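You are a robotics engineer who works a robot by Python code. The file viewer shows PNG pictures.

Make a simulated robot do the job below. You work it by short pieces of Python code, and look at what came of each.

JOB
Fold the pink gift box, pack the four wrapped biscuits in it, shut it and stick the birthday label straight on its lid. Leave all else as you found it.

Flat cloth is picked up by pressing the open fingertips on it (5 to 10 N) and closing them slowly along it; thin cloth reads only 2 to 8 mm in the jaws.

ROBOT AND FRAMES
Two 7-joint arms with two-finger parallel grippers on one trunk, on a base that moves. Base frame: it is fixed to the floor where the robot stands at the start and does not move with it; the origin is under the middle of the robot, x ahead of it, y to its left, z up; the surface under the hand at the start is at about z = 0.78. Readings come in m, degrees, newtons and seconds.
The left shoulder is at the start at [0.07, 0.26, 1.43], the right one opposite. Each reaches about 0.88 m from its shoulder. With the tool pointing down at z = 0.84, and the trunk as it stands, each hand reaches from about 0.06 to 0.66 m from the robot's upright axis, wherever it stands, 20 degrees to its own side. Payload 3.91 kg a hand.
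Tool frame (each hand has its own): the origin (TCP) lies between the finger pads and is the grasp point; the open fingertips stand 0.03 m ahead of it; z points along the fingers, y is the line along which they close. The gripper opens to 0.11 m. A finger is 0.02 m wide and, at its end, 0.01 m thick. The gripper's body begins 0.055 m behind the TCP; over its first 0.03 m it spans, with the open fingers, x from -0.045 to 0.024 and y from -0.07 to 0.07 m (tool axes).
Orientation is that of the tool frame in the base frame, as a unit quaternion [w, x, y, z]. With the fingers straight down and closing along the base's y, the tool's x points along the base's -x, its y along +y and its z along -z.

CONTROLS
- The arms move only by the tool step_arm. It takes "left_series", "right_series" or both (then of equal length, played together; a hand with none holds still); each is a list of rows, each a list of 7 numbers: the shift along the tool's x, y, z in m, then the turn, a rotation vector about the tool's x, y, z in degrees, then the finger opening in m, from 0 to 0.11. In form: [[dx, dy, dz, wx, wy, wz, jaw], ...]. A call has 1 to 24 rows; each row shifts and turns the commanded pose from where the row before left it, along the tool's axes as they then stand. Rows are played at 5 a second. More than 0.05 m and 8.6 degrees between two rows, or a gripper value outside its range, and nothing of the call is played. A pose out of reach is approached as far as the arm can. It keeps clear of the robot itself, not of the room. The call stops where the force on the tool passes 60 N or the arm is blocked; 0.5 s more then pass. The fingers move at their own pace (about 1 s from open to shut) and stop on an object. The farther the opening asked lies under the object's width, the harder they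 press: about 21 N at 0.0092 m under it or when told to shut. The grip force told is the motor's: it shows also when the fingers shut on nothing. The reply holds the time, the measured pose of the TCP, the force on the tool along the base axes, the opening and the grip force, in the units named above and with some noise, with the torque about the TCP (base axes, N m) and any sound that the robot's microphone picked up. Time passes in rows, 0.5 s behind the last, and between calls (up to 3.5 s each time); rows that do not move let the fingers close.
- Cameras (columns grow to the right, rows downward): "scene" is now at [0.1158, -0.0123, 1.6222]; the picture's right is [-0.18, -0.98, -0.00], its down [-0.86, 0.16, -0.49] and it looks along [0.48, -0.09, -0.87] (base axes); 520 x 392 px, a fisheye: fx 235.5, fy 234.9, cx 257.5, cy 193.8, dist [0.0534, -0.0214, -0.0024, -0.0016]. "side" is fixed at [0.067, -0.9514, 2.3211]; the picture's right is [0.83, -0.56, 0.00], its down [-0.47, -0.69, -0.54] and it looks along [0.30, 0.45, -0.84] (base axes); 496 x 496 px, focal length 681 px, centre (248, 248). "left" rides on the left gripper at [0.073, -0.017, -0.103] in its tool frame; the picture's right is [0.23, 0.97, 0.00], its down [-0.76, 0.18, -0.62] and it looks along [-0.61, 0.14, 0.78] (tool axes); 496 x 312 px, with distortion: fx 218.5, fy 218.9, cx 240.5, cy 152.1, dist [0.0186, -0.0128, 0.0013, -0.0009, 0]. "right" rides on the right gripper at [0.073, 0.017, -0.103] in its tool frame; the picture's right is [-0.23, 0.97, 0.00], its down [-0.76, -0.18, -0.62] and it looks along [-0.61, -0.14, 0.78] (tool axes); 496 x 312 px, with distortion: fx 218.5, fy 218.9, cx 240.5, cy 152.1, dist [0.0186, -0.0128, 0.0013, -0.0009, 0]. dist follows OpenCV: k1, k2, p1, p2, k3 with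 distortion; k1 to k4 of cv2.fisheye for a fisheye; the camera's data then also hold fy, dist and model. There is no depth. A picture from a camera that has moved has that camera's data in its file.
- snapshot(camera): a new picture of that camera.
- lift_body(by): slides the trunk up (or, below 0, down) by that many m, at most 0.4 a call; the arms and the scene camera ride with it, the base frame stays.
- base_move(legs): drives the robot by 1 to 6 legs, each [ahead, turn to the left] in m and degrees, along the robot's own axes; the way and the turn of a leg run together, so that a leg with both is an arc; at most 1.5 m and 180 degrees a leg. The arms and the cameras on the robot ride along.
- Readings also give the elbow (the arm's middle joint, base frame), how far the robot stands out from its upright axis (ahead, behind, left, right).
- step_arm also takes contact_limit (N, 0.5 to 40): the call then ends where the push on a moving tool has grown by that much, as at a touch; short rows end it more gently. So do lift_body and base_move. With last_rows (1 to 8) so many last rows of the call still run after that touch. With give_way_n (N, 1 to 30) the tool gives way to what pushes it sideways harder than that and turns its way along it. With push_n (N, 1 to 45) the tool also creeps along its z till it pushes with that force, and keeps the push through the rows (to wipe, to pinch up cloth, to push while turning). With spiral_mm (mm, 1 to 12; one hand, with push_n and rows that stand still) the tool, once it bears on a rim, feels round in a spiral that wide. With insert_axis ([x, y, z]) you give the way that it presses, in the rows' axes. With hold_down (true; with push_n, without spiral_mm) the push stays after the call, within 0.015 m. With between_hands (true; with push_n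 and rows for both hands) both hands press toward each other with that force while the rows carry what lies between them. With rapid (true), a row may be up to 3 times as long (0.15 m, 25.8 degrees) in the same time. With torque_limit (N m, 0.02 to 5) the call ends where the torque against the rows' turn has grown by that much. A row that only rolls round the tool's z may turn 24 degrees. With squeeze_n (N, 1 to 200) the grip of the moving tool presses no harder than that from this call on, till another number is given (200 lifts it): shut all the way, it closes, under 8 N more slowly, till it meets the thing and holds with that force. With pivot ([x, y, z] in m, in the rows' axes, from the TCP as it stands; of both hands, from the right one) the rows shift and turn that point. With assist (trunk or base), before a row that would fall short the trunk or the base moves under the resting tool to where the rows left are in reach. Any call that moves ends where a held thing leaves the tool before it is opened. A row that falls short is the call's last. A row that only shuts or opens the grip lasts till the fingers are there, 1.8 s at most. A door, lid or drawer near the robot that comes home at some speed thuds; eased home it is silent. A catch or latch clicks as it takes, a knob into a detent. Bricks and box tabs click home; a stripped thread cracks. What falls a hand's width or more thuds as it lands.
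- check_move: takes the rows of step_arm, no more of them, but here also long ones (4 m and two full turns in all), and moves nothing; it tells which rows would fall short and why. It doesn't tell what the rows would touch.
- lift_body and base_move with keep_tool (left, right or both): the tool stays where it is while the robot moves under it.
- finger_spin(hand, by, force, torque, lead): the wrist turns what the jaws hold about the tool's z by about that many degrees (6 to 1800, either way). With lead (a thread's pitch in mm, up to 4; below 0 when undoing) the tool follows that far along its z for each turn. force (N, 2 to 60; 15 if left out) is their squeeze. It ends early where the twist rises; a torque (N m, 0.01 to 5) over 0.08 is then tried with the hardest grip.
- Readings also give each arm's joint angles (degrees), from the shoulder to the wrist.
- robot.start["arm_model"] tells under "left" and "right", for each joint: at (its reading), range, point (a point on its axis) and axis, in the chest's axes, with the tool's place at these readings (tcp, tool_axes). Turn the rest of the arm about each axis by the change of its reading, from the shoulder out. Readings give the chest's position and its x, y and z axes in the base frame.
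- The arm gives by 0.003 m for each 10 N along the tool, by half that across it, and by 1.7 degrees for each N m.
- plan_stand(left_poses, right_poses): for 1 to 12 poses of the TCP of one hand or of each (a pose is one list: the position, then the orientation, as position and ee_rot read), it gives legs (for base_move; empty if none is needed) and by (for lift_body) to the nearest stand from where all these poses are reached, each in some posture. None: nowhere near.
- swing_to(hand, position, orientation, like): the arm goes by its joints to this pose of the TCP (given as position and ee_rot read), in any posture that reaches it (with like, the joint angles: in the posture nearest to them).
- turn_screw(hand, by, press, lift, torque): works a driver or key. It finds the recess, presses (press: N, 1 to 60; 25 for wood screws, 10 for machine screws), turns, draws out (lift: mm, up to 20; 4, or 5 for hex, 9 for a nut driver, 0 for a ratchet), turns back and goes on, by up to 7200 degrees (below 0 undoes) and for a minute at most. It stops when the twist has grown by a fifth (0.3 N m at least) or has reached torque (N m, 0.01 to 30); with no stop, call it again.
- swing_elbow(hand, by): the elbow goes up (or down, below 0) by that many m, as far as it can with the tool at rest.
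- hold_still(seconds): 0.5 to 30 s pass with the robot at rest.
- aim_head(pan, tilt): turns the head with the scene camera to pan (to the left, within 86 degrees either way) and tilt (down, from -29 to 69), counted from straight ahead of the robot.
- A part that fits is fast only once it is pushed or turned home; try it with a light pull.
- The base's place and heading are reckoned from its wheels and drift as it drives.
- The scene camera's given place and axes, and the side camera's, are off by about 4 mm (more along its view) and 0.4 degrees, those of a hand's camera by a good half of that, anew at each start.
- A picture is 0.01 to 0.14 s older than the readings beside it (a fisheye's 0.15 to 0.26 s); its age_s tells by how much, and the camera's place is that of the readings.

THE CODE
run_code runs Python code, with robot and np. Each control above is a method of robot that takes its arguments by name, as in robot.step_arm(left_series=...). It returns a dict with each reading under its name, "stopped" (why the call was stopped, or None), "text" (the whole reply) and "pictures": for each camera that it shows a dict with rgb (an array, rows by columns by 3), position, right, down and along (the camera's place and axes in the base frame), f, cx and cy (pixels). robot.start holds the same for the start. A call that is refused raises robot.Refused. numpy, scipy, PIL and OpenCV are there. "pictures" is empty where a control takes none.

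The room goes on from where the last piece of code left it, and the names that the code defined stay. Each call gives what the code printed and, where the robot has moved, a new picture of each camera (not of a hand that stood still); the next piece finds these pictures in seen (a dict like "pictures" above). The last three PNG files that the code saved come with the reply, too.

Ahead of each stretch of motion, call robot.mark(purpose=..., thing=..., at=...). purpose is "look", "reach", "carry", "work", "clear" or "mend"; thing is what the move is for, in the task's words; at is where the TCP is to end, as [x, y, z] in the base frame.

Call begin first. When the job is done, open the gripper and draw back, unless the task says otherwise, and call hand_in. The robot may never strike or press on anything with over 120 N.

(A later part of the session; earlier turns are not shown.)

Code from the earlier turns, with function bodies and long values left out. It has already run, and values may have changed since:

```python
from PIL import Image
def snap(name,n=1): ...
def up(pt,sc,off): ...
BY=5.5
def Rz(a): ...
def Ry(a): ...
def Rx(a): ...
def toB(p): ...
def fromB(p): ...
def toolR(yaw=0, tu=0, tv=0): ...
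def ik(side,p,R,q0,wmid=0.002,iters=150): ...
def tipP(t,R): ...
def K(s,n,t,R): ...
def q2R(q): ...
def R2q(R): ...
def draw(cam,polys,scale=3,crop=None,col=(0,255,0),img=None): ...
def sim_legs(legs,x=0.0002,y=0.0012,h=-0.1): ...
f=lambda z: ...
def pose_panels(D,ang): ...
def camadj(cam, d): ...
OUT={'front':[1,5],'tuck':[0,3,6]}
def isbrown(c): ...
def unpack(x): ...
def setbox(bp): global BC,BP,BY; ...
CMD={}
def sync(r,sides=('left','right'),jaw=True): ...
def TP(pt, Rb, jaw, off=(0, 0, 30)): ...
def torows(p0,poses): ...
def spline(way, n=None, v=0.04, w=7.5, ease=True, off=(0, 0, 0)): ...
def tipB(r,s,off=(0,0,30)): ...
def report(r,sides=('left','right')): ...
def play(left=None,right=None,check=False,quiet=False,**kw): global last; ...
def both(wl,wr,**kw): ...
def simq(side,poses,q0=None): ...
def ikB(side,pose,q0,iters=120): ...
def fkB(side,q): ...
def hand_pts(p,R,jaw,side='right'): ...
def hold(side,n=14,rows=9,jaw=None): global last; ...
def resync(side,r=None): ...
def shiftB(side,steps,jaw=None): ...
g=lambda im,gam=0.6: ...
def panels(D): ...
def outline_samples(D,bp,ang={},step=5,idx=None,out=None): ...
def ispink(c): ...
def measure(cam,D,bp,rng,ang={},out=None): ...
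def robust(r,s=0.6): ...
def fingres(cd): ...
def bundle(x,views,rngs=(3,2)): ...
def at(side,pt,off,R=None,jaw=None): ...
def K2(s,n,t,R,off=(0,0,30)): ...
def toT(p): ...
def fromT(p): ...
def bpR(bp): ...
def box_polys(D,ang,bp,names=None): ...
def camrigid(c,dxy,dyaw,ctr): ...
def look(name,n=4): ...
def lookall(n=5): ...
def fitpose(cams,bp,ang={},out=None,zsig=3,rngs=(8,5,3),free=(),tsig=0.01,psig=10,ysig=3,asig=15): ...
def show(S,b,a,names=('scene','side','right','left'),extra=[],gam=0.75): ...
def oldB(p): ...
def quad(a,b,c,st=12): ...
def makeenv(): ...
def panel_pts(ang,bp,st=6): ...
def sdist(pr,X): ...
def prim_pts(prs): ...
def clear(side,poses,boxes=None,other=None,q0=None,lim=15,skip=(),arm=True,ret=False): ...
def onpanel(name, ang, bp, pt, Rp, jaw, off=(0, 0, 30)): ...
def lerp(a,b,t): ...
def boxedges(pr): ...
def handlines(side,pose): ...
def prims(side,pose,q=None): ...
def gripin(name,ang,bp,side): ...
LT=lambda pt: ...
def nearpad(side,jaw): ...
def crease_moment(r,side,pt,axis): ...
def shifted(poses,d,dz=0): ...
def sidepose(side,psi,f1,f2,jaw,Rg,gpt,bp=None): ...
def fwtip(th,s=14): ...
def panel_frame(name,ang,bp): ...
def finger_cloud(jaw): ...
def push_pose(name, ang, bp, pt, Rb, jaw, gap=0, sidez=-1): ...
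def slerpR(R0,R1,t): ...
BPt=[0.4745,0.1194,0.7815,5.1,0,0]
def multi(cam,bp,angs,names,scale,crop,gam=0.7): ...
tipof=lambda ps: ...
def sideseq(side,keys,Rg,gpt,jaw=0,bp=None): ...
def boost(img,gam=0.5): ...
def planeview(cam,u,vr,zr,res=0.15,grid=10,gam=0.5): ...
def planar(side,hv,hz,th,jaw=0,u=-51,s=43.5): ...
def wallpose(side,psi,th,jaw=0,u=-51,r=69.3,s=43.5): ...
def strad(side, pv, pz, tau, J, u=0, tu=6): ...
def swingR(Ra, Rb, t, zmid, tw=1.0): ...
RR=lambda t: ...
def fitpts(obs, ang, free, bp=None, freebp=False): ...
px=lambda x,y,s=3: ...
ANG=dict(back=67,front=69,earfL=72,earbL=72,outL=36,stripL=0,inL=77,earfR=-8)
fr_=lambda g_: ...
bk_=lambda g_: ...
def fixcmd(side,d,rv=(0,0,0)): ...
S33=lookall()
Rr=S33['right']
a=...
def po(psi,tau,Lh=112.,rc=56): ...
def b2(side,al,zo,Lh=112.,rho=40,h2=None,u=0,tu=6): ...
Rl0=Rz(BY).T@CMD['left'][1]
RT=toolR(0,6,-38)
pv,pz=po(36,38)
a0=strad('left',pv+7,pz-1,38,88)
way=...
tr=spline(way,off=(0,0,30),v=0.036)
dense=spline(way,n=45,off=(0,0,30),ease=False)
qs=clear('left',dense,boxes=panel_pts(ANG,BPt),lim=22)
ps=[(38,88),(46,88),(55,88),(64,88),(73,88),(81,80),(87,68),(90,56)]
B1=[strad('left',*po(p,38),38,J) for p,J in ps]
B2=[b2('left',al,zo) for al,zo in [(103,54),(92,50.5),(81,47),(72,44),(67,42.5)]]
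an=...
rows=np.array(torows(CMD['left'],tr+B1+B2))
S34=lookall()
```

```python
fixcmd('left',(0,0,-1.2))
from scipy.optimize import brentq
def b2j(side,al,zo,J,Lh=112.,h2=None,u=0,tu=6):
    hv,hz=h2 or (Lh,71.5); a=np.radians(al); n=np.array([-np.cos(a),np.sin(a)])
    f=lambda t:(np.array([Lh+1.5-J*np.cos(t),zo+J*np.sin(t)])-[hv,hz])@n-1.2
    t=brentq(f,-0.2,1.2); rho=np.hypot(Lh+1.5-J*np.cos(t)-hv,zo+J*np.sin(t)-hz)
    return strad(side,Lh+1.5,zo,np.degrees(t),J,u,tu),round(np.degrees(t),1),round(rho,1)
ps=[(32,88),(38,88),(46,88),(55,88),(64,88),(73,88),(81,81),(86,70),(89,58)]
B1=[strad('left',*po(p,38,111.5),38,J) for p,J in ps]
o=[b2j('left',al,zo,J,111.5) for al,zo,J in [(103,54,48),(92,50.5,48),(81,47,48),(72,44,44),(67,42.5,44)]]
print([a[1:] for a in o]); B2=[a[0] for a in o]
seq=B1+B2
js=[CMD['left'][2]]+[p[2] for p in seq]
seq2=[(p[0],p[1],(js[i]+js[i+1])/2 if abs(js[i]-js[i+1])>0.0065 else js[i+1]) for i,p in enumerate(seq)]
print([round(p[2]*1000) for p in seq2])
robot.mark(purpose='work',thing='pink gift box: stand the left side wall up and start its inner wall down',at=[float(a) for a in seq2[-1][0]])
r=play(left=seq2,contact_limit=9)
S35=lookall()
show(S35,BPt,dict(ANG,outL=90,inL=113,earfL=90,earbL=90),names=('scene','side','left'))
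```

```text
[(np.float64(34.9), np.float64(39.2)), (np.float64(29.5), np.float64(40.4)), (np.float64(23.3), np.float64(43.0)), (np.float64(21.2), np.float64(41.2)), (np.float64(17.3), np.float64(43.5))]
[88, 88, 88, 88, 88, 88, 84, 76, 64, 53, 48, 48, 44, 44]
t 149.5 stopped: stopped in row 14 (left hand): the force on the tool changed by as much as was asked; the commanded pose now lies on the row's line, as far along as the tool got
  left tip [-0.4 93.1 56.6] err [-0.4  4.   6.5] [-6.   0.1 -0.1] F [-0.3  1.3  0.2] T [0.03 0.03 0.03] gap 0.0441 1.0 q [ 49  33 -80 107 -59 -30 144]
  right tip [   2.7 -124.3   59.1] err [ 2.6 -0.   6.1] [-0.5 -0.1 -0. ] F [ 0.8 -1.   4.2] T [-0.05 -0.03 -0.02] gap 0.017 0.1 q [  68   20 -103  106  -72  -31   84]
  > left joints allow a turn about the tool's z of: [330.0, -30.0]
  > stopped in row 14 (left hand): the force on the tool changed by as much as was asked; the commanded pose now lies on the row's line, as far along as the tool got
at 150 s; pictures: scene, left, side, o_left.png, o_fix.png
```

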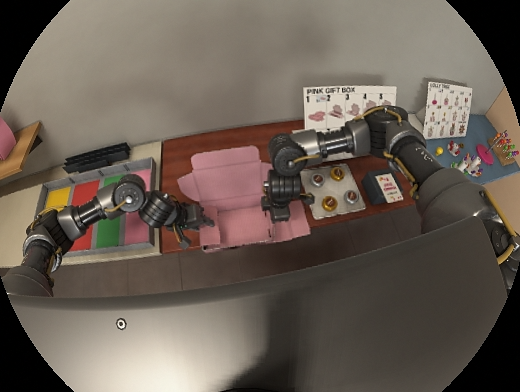

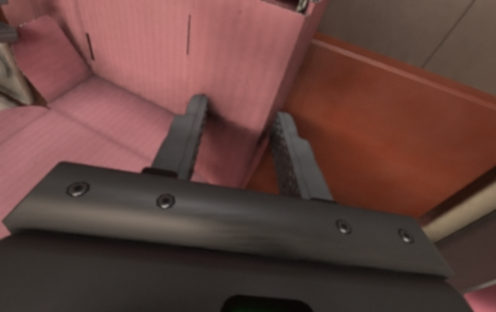

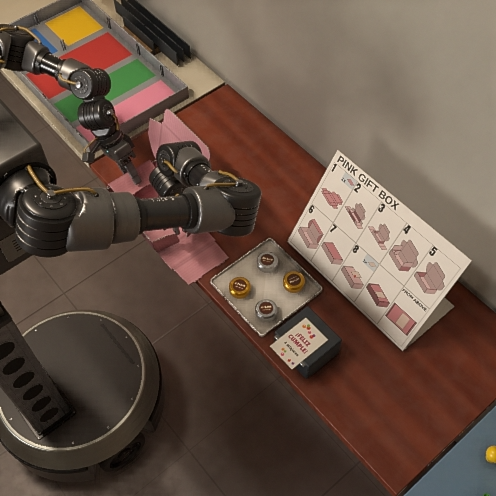

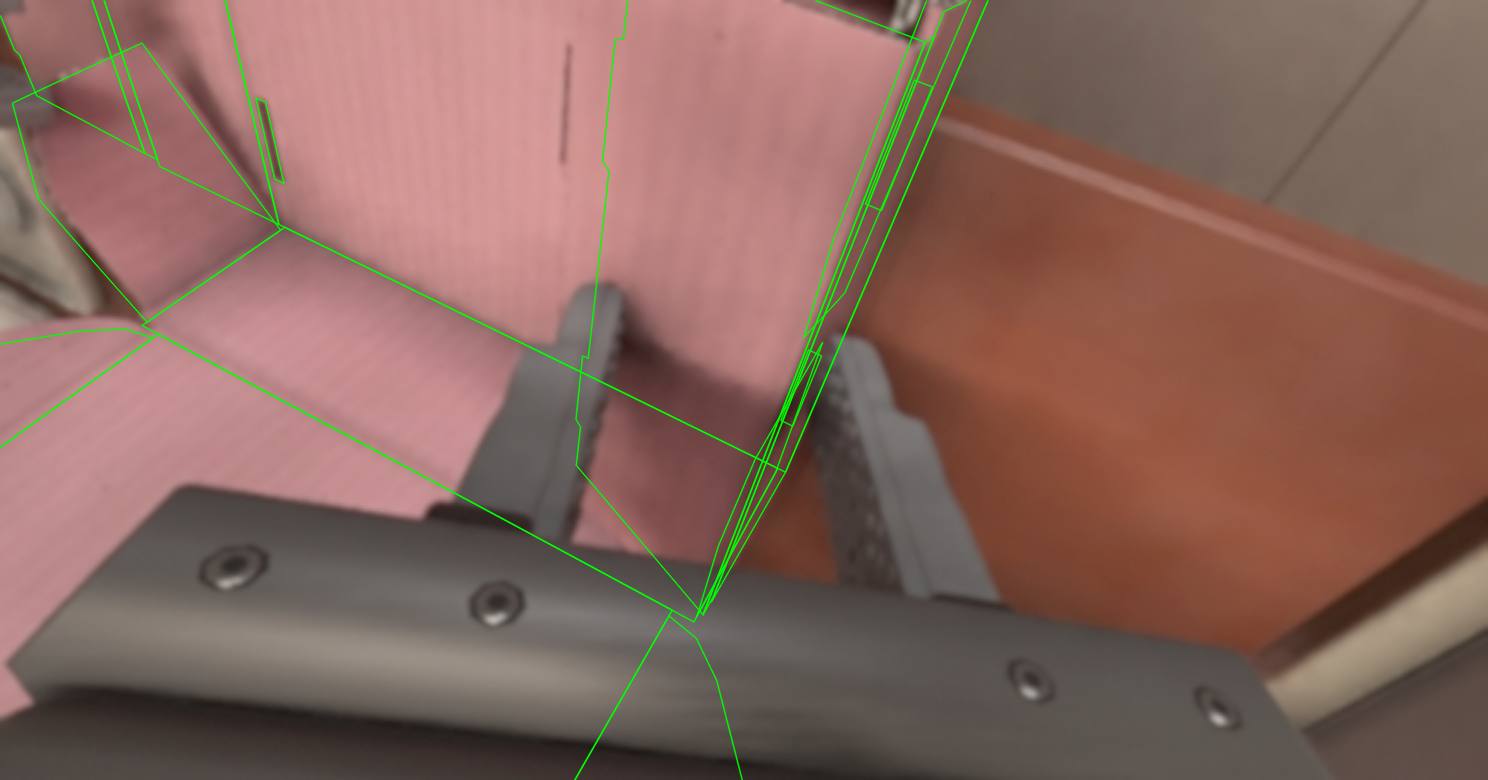

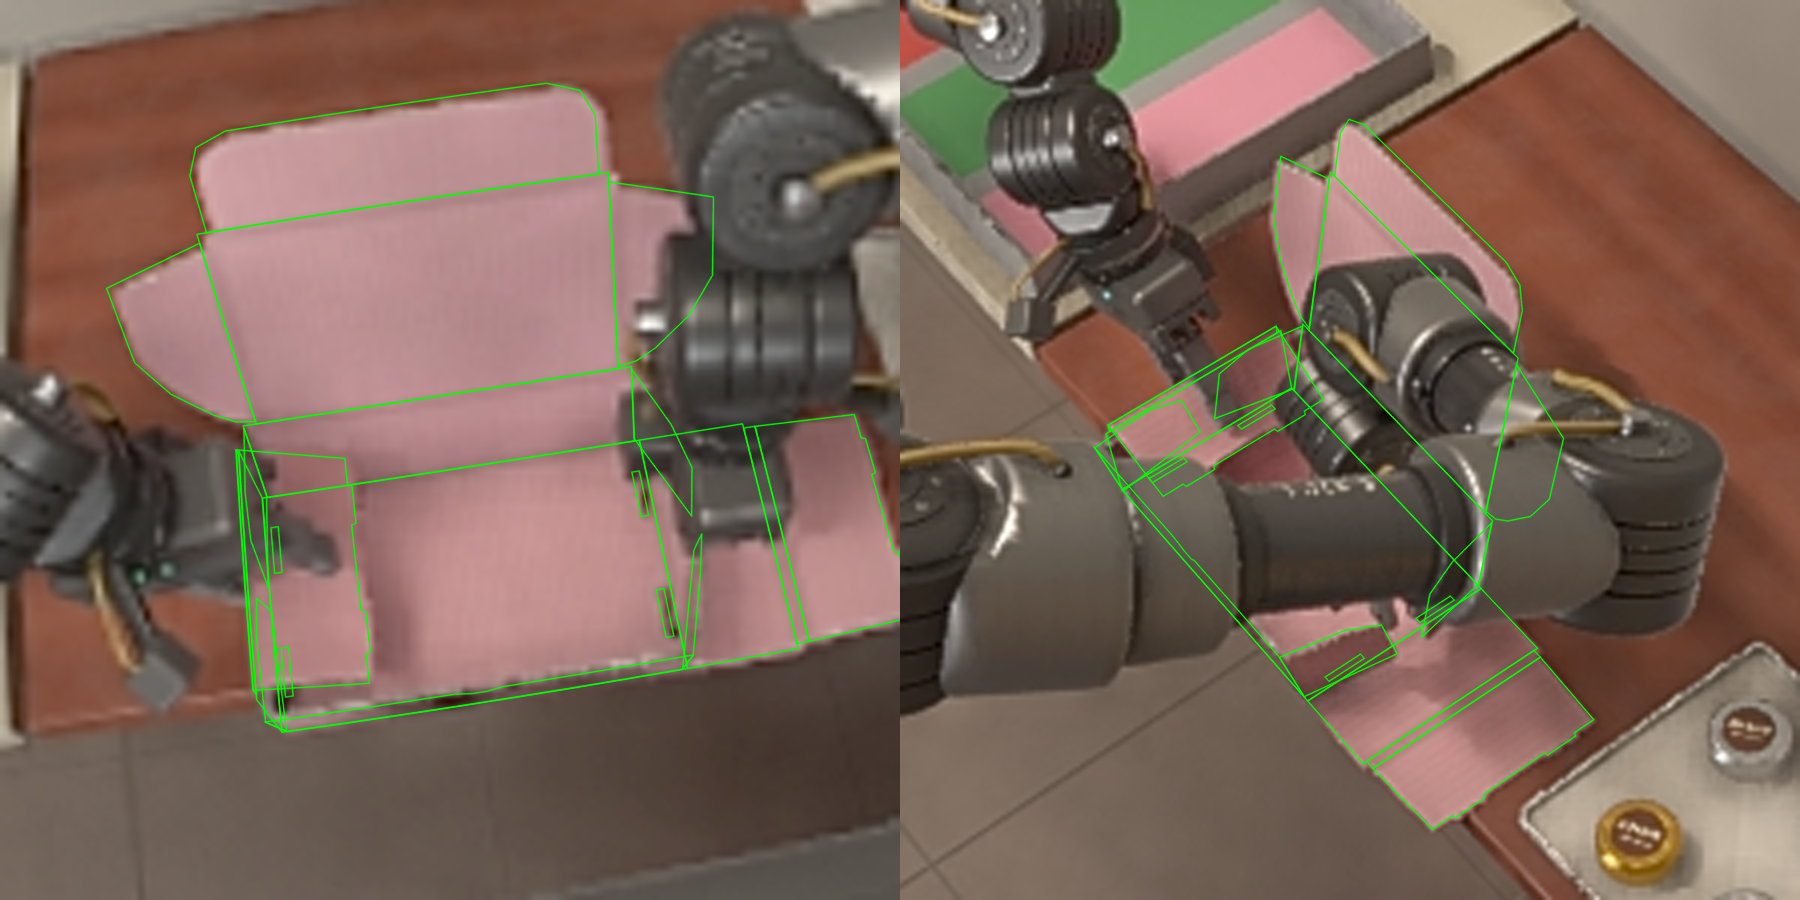

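```python
sync(r,['left']); 
p,R,j=CMD['right']; CMD['right']=(np.array(r['right_position'])+[0,0,-0.0013],R,j)
ks=[(2.5,-124,64,17,5,3),(2.5,-124,72,17,4,3),(2,-123.5,76,45,3,3),(2,-123,74,75,2.5,3),(2,-123,69,75,2.5,3),(2,-123,65,75,2.5,3),(1.7,-123,63,72,2.5,3),(1.3,-123,61,65,3,3),(0.9,-123,58.5,58,3,3),(0.5,-123,56.3,51,3,3),(0.2,-123,55,45,3,3),(0.2,-123,55,42,3,3)]
pe=[TP((u,v,z),toolR(90,tu,tv),J) for u,v,z,J,tu,tv in ks]
robot.mark(purpose='work',thing='pink gift box: draw the long walls upright by the right ears',at=[float(a) for a in pe[-1][0]])
r=play(right=pe)
S36=lookall()
show(S36,BPt,dict(ANG,front=89,back=88,outL=90,inL=101,earfL=90,earbL=90),names=('scene','side','right','left'))
```

```text
t 152.2 stopped: None
  left tip [ 0.  92.7 55.5] err [ 0.5 -0.3 -1.1] [0. 0. 0.] F [0.8 1.  2. ] T [-0.01  0.02  0.  ] gap 0.0439 0.4 q [ 49  33 -80 107 -58 -30 144]
  right tip [   1.1 -124.6   60.7] err [ 0.9 -1.4  5.7] [-0.5 -0.1  0.3] F [ 2.3 -1.7 11.8] T [-0.07  0.03  0.05] gap 0.0434 0.2 q [  70   20 -107  105  -69  -27   84]
  > right joints allow a turn about the tool's z of: [90.0, -270.0]
at 152 s; pictures: scene, right, side, o_right.png, o_left.png, o_fix.png
```

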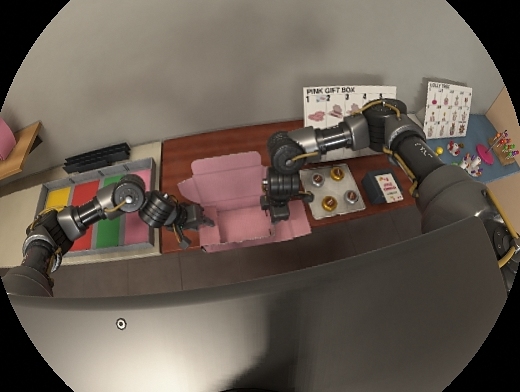

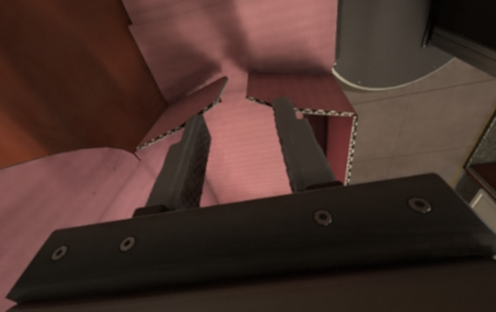

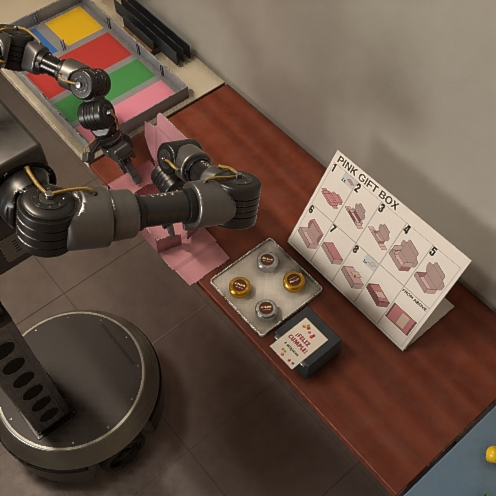

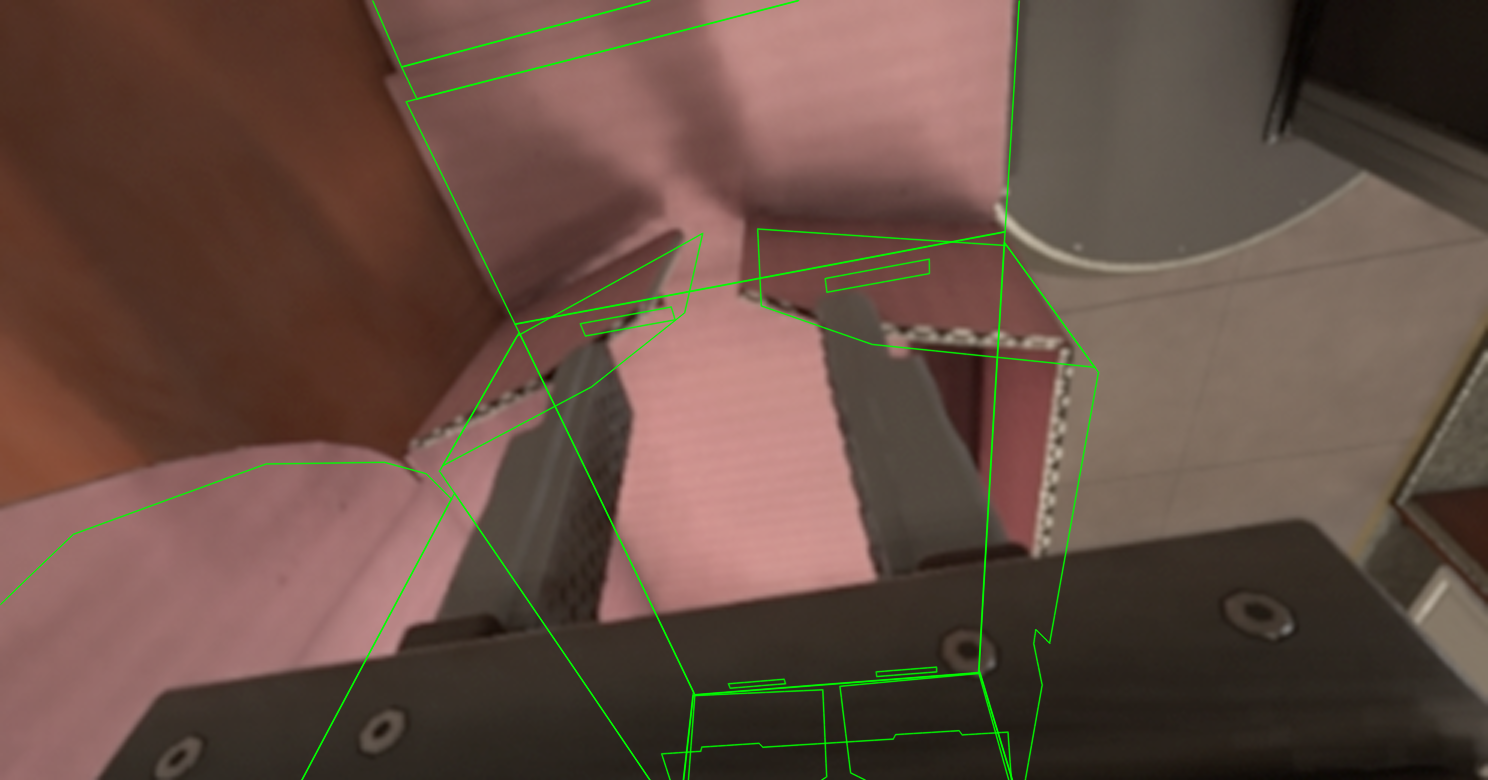

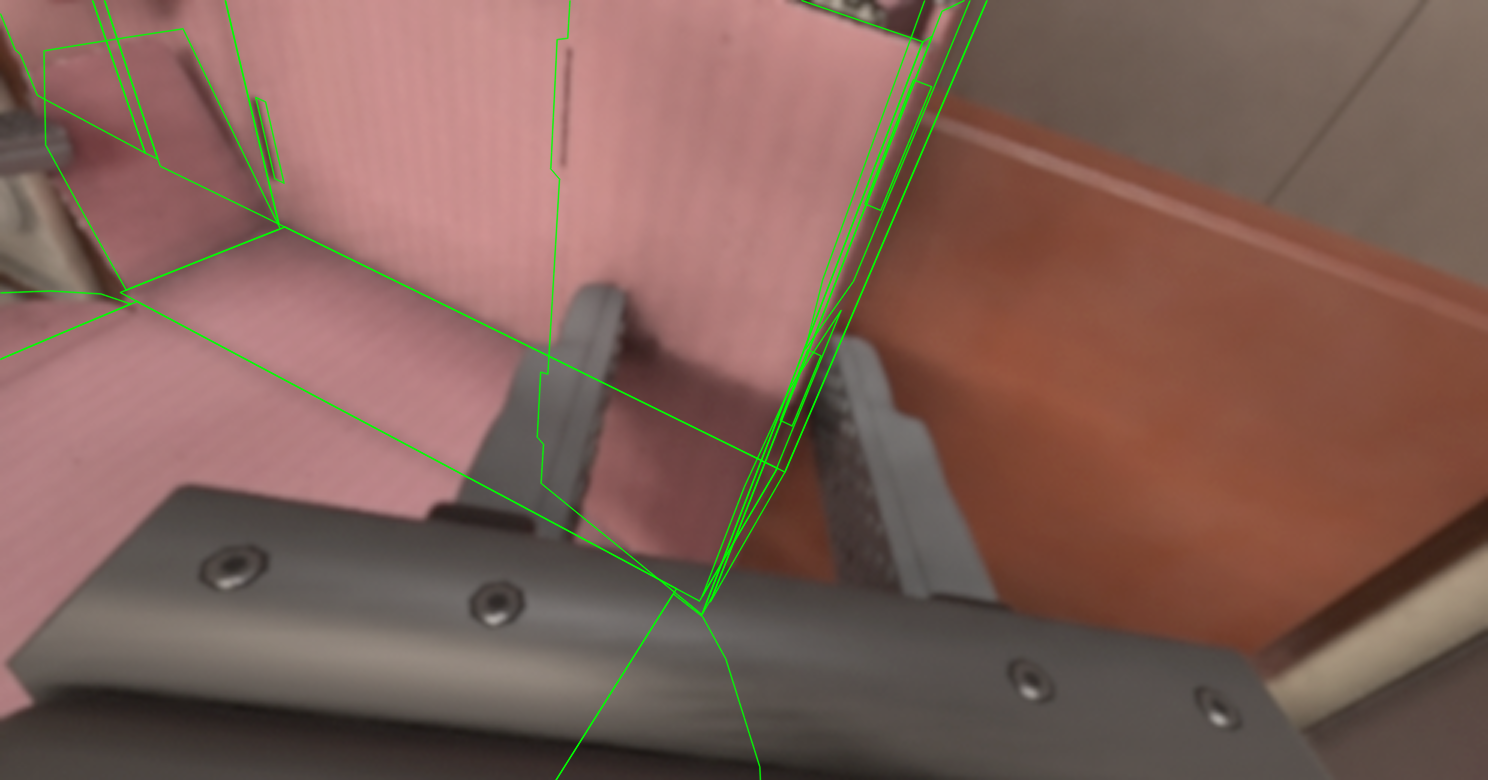

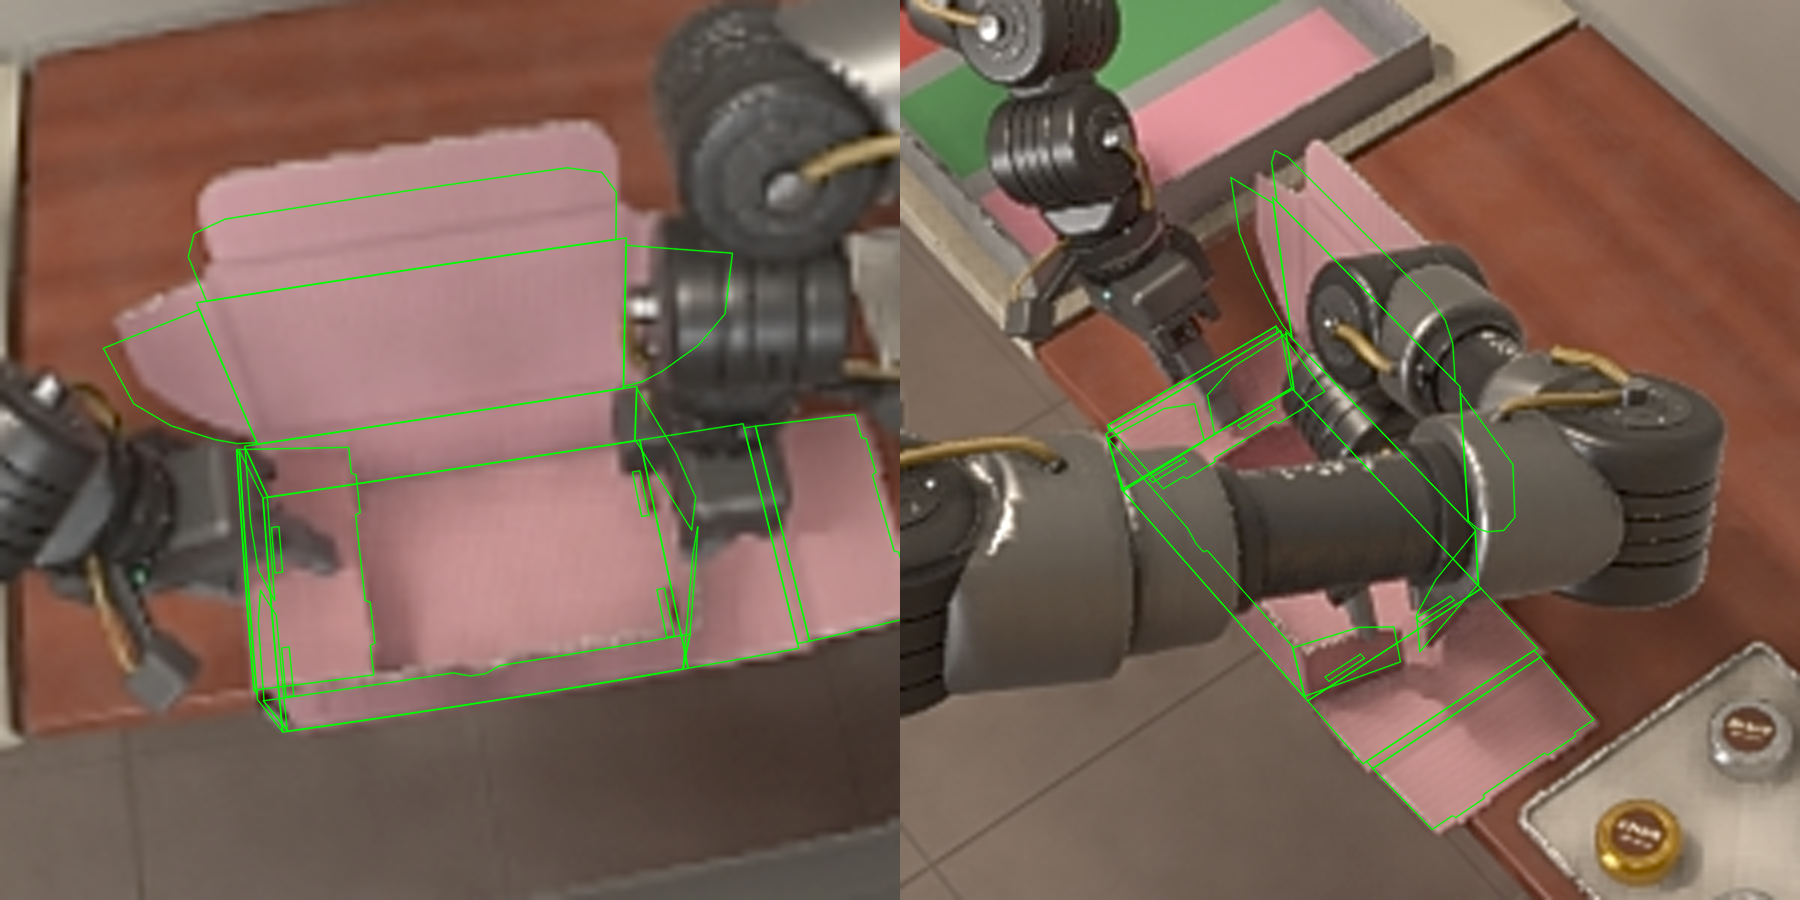

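```python
Rr=S36['right']; Ll=S36['left']
A=dict(ANG,front=91,back=83,outL=89,inL=101,earfL=90,earbL=90)
b,a=fitpose([S36['side'],S36['scene'],Rr],BPt,A,out={k:v for k,v in OUT.items()},free=['back','lid'],zsig=0.3) 
show(S36,b,a,names=('scene','side','right','left'))
```

```text
fit [4.761e-01 1.153e-01 7.816e-01 5.048e+00 1.000e-04 3.000e-04] {'back': 83.2, 'lid': -1.4} [61, 87, 3] rms 0.47 sd [0.8 0.4 0.3 0.2 0.  0.  2.2 2.8]
at 152 s; pictures: o_right.png, o_left.png, o_fix.png
```

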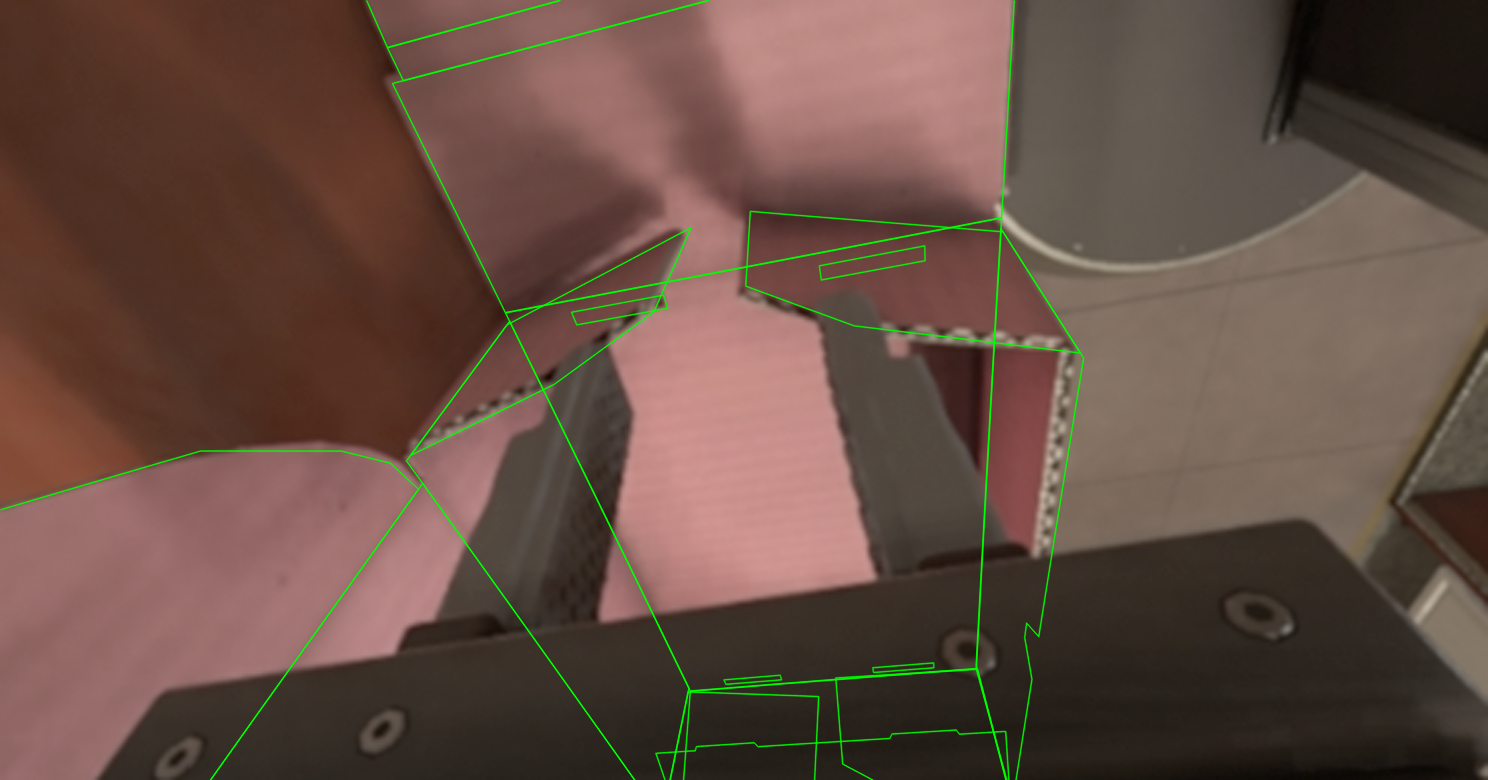

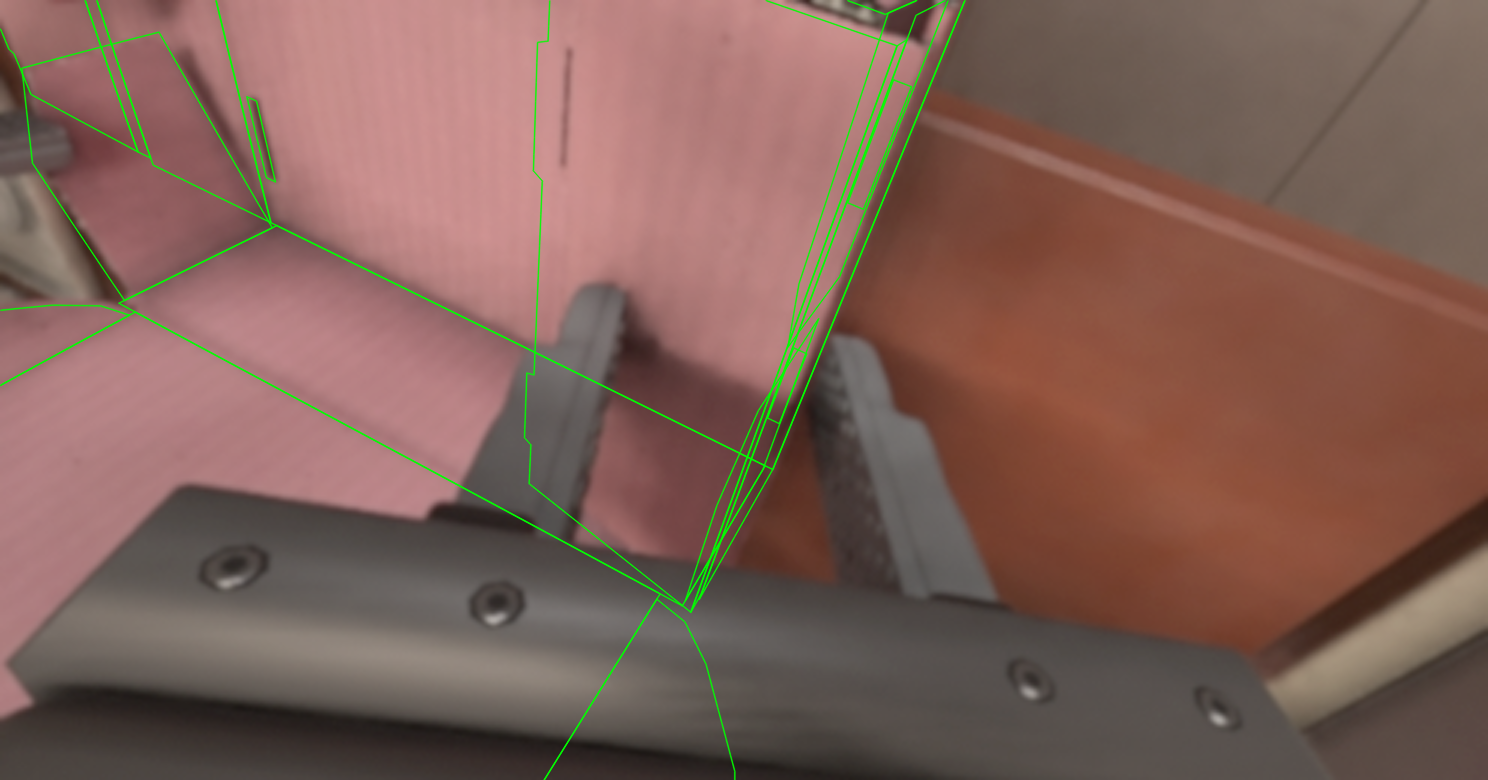

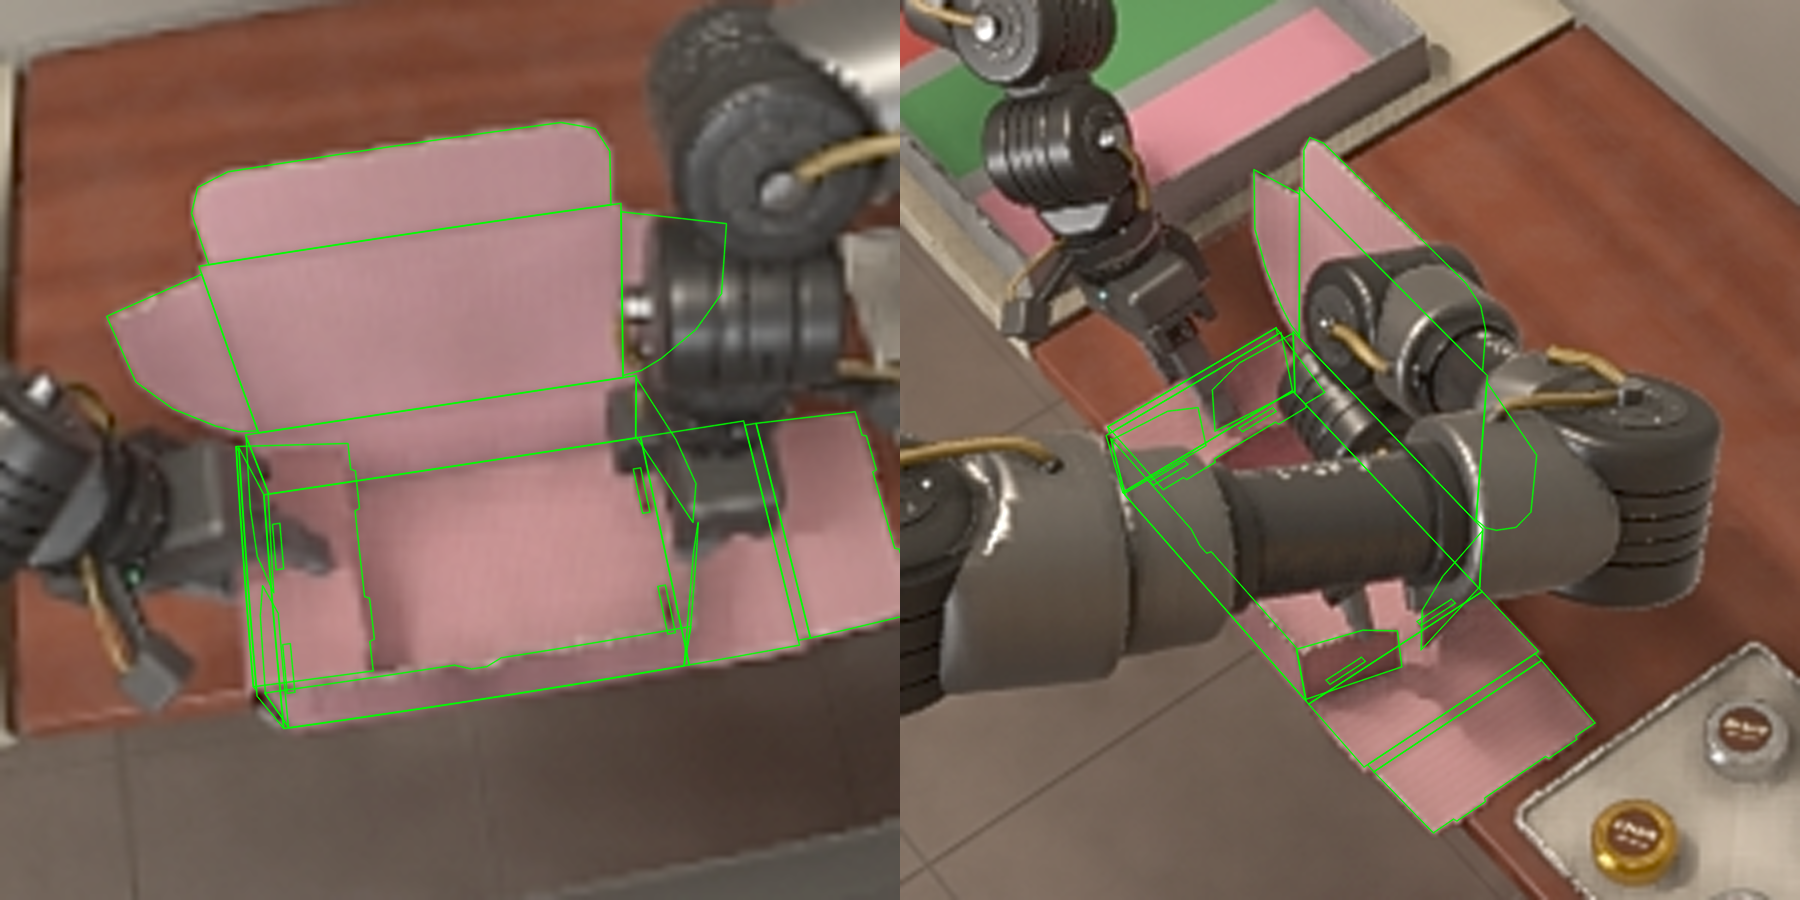

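```python
BPt=[0.4761,0.1153,0.7815,5.05,0,0]; setbox(BPt)
sh=shiftB('right',[(-2,0,0),(-2.2,0,-0.3),(0,0,0)])
r=play(right=sh)
S37=lookall()
A=dict(ANG,front=90,back=87,lid=-1.4,outL=87,inL=104,earfL=88,earbL=88)
show(S37,BPt,A,names=('scene','side','right','left'))
```

```text
t 153.5 stopped: None
  left tip [-1.2 97.  55.4] err [ 0.6 -0.4 -1.2] [0. 0. 0.] F [-0.5  1.2  0.7] T [-0.02  0.01 -0.01] gap 0.0443 0.6 q [ 49  33 -80 107 -58 -30 144]
  right tip [  -2.  -121.1   59.8] err [ 3.2 -2.2  5.1] [-0.2  0.1  0. ] F [ 4.1 -0.9 10.5] T [-0.05  0.07  0.02] gap 0.0411 0.0 q [  70   20 -107  106  -69  -27   85]
  > right joints allow a turn about the tool's z of: [90.0, -270.0]
at 154 s; pictures: scene, right, side, o_right.png, o_left.png, o_fix.png
```

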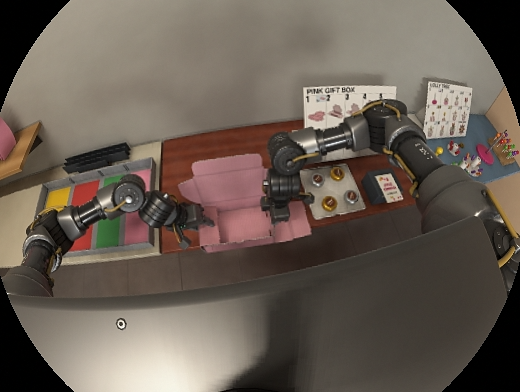

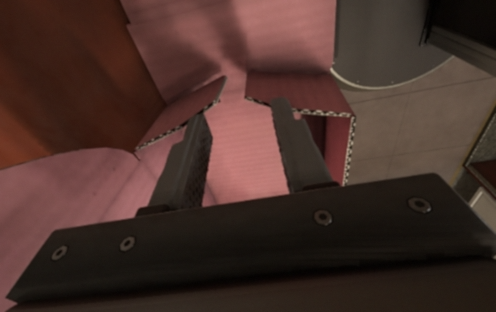

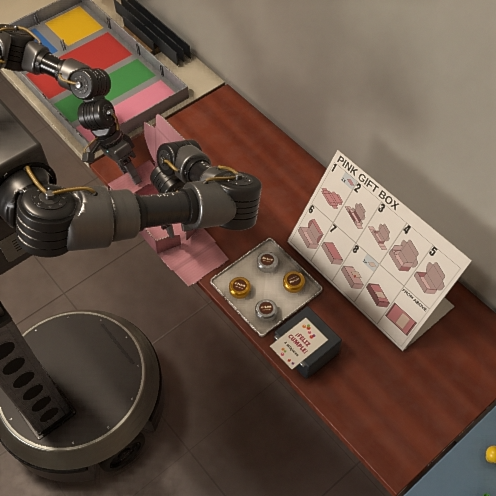

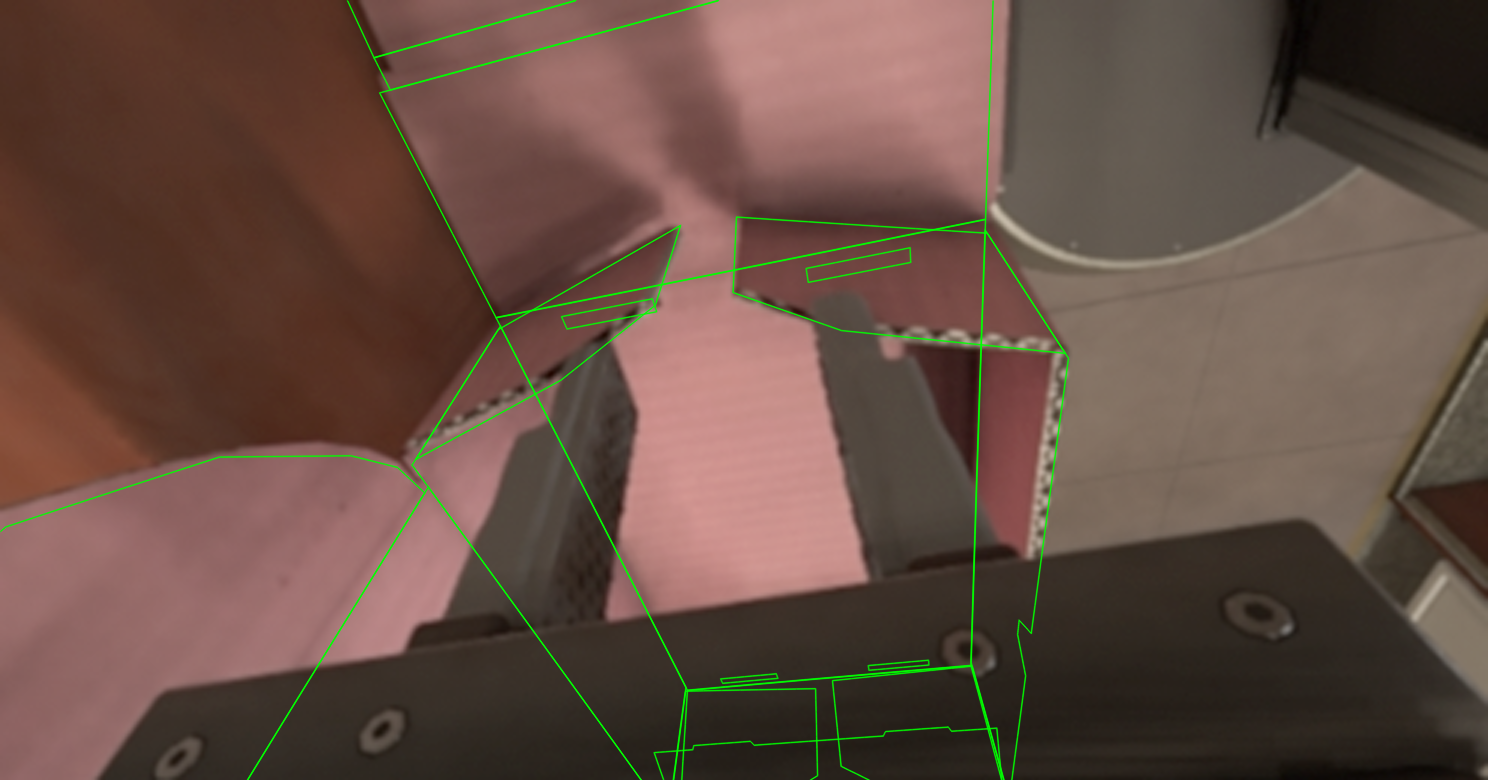

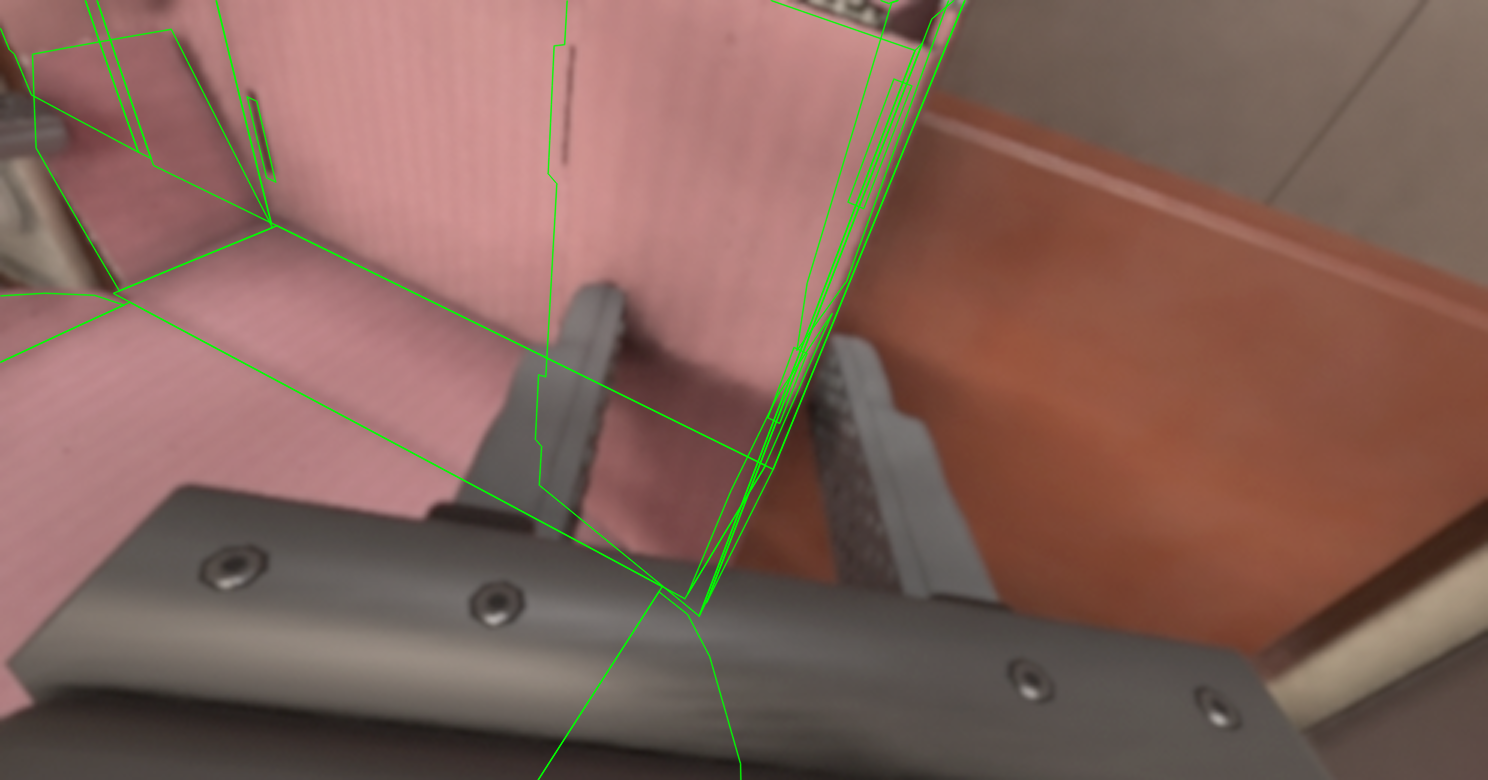

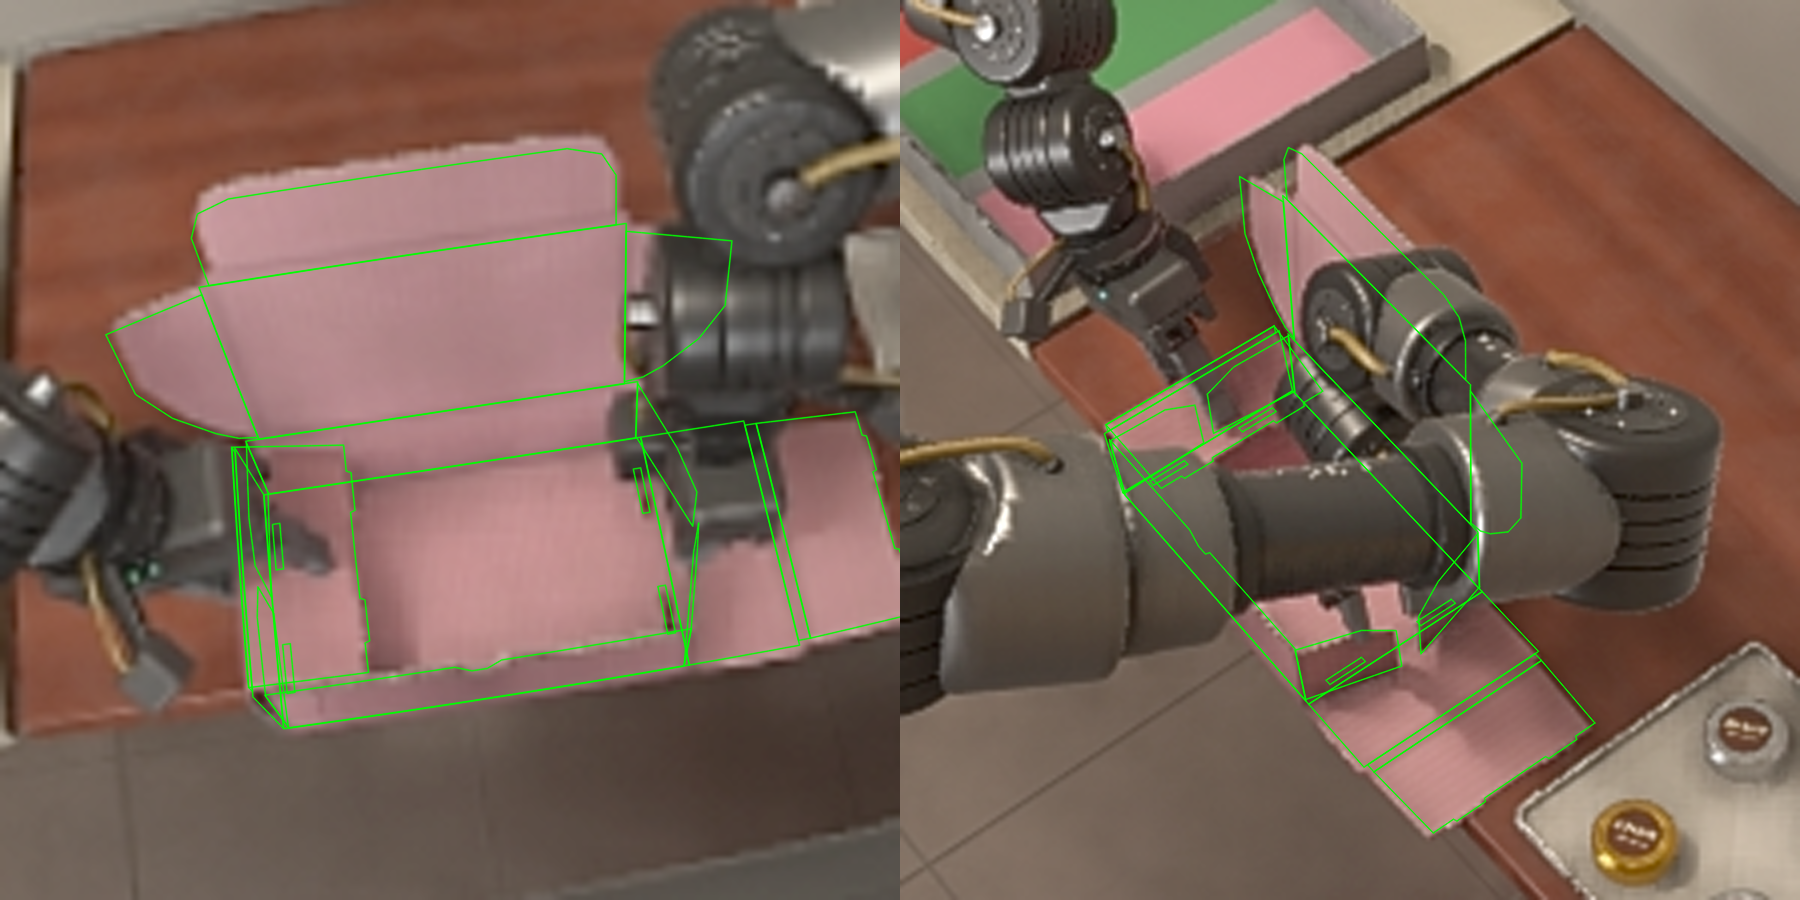

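```python
print(tipof(CMD['right']))
t=tipof(CMD['right'])
pe=[TP(t+[0,0,2],toolR(90,1,3),42),TP(t+[0.3,0,3.2],toolR(90,-1,3),45.5),TP(t+[0.3,0,3.2],toolR(90,-1,3),45.5)]
r=play(right=pe)
S37=lookall()
A=dict(ANG,front=89,back=85,lid=-1.4,outL=87,inL=104,earfL=88,earbL=88)
show(S37,BPt,A,names=('scene','side','right','left'))
```

```text
[  -5.12554884 -118.77485368   54.7       ]
t 154.3 stopped: None
  left tip [-1.4 96.8 55.6] err [ 0.4 -0.5 -1. ] [0. 0. 0.] F [1.1 0.7 0.1] T [-0.01  0.    0.  ] gap 0.0443 0.6 q [ 49  33 -80 107 -58 -30 144]
  right tip [  -6.  -120.    61.2] err [-1.2 -1.   3.3] [-0.4  0.  -0. ] F [-1.6 -0.8  6.6] T [-0.04 -0.07  0.03] gap 0.0452 0.1 q [  70   20 -106  104  -70  -22   83]
  > right joints allow a turn about the tool's z of: [90.0, -260.0]
at 154 s; pictures: scene, right, side, o_right.png, o_left.png, o_fix.png
```

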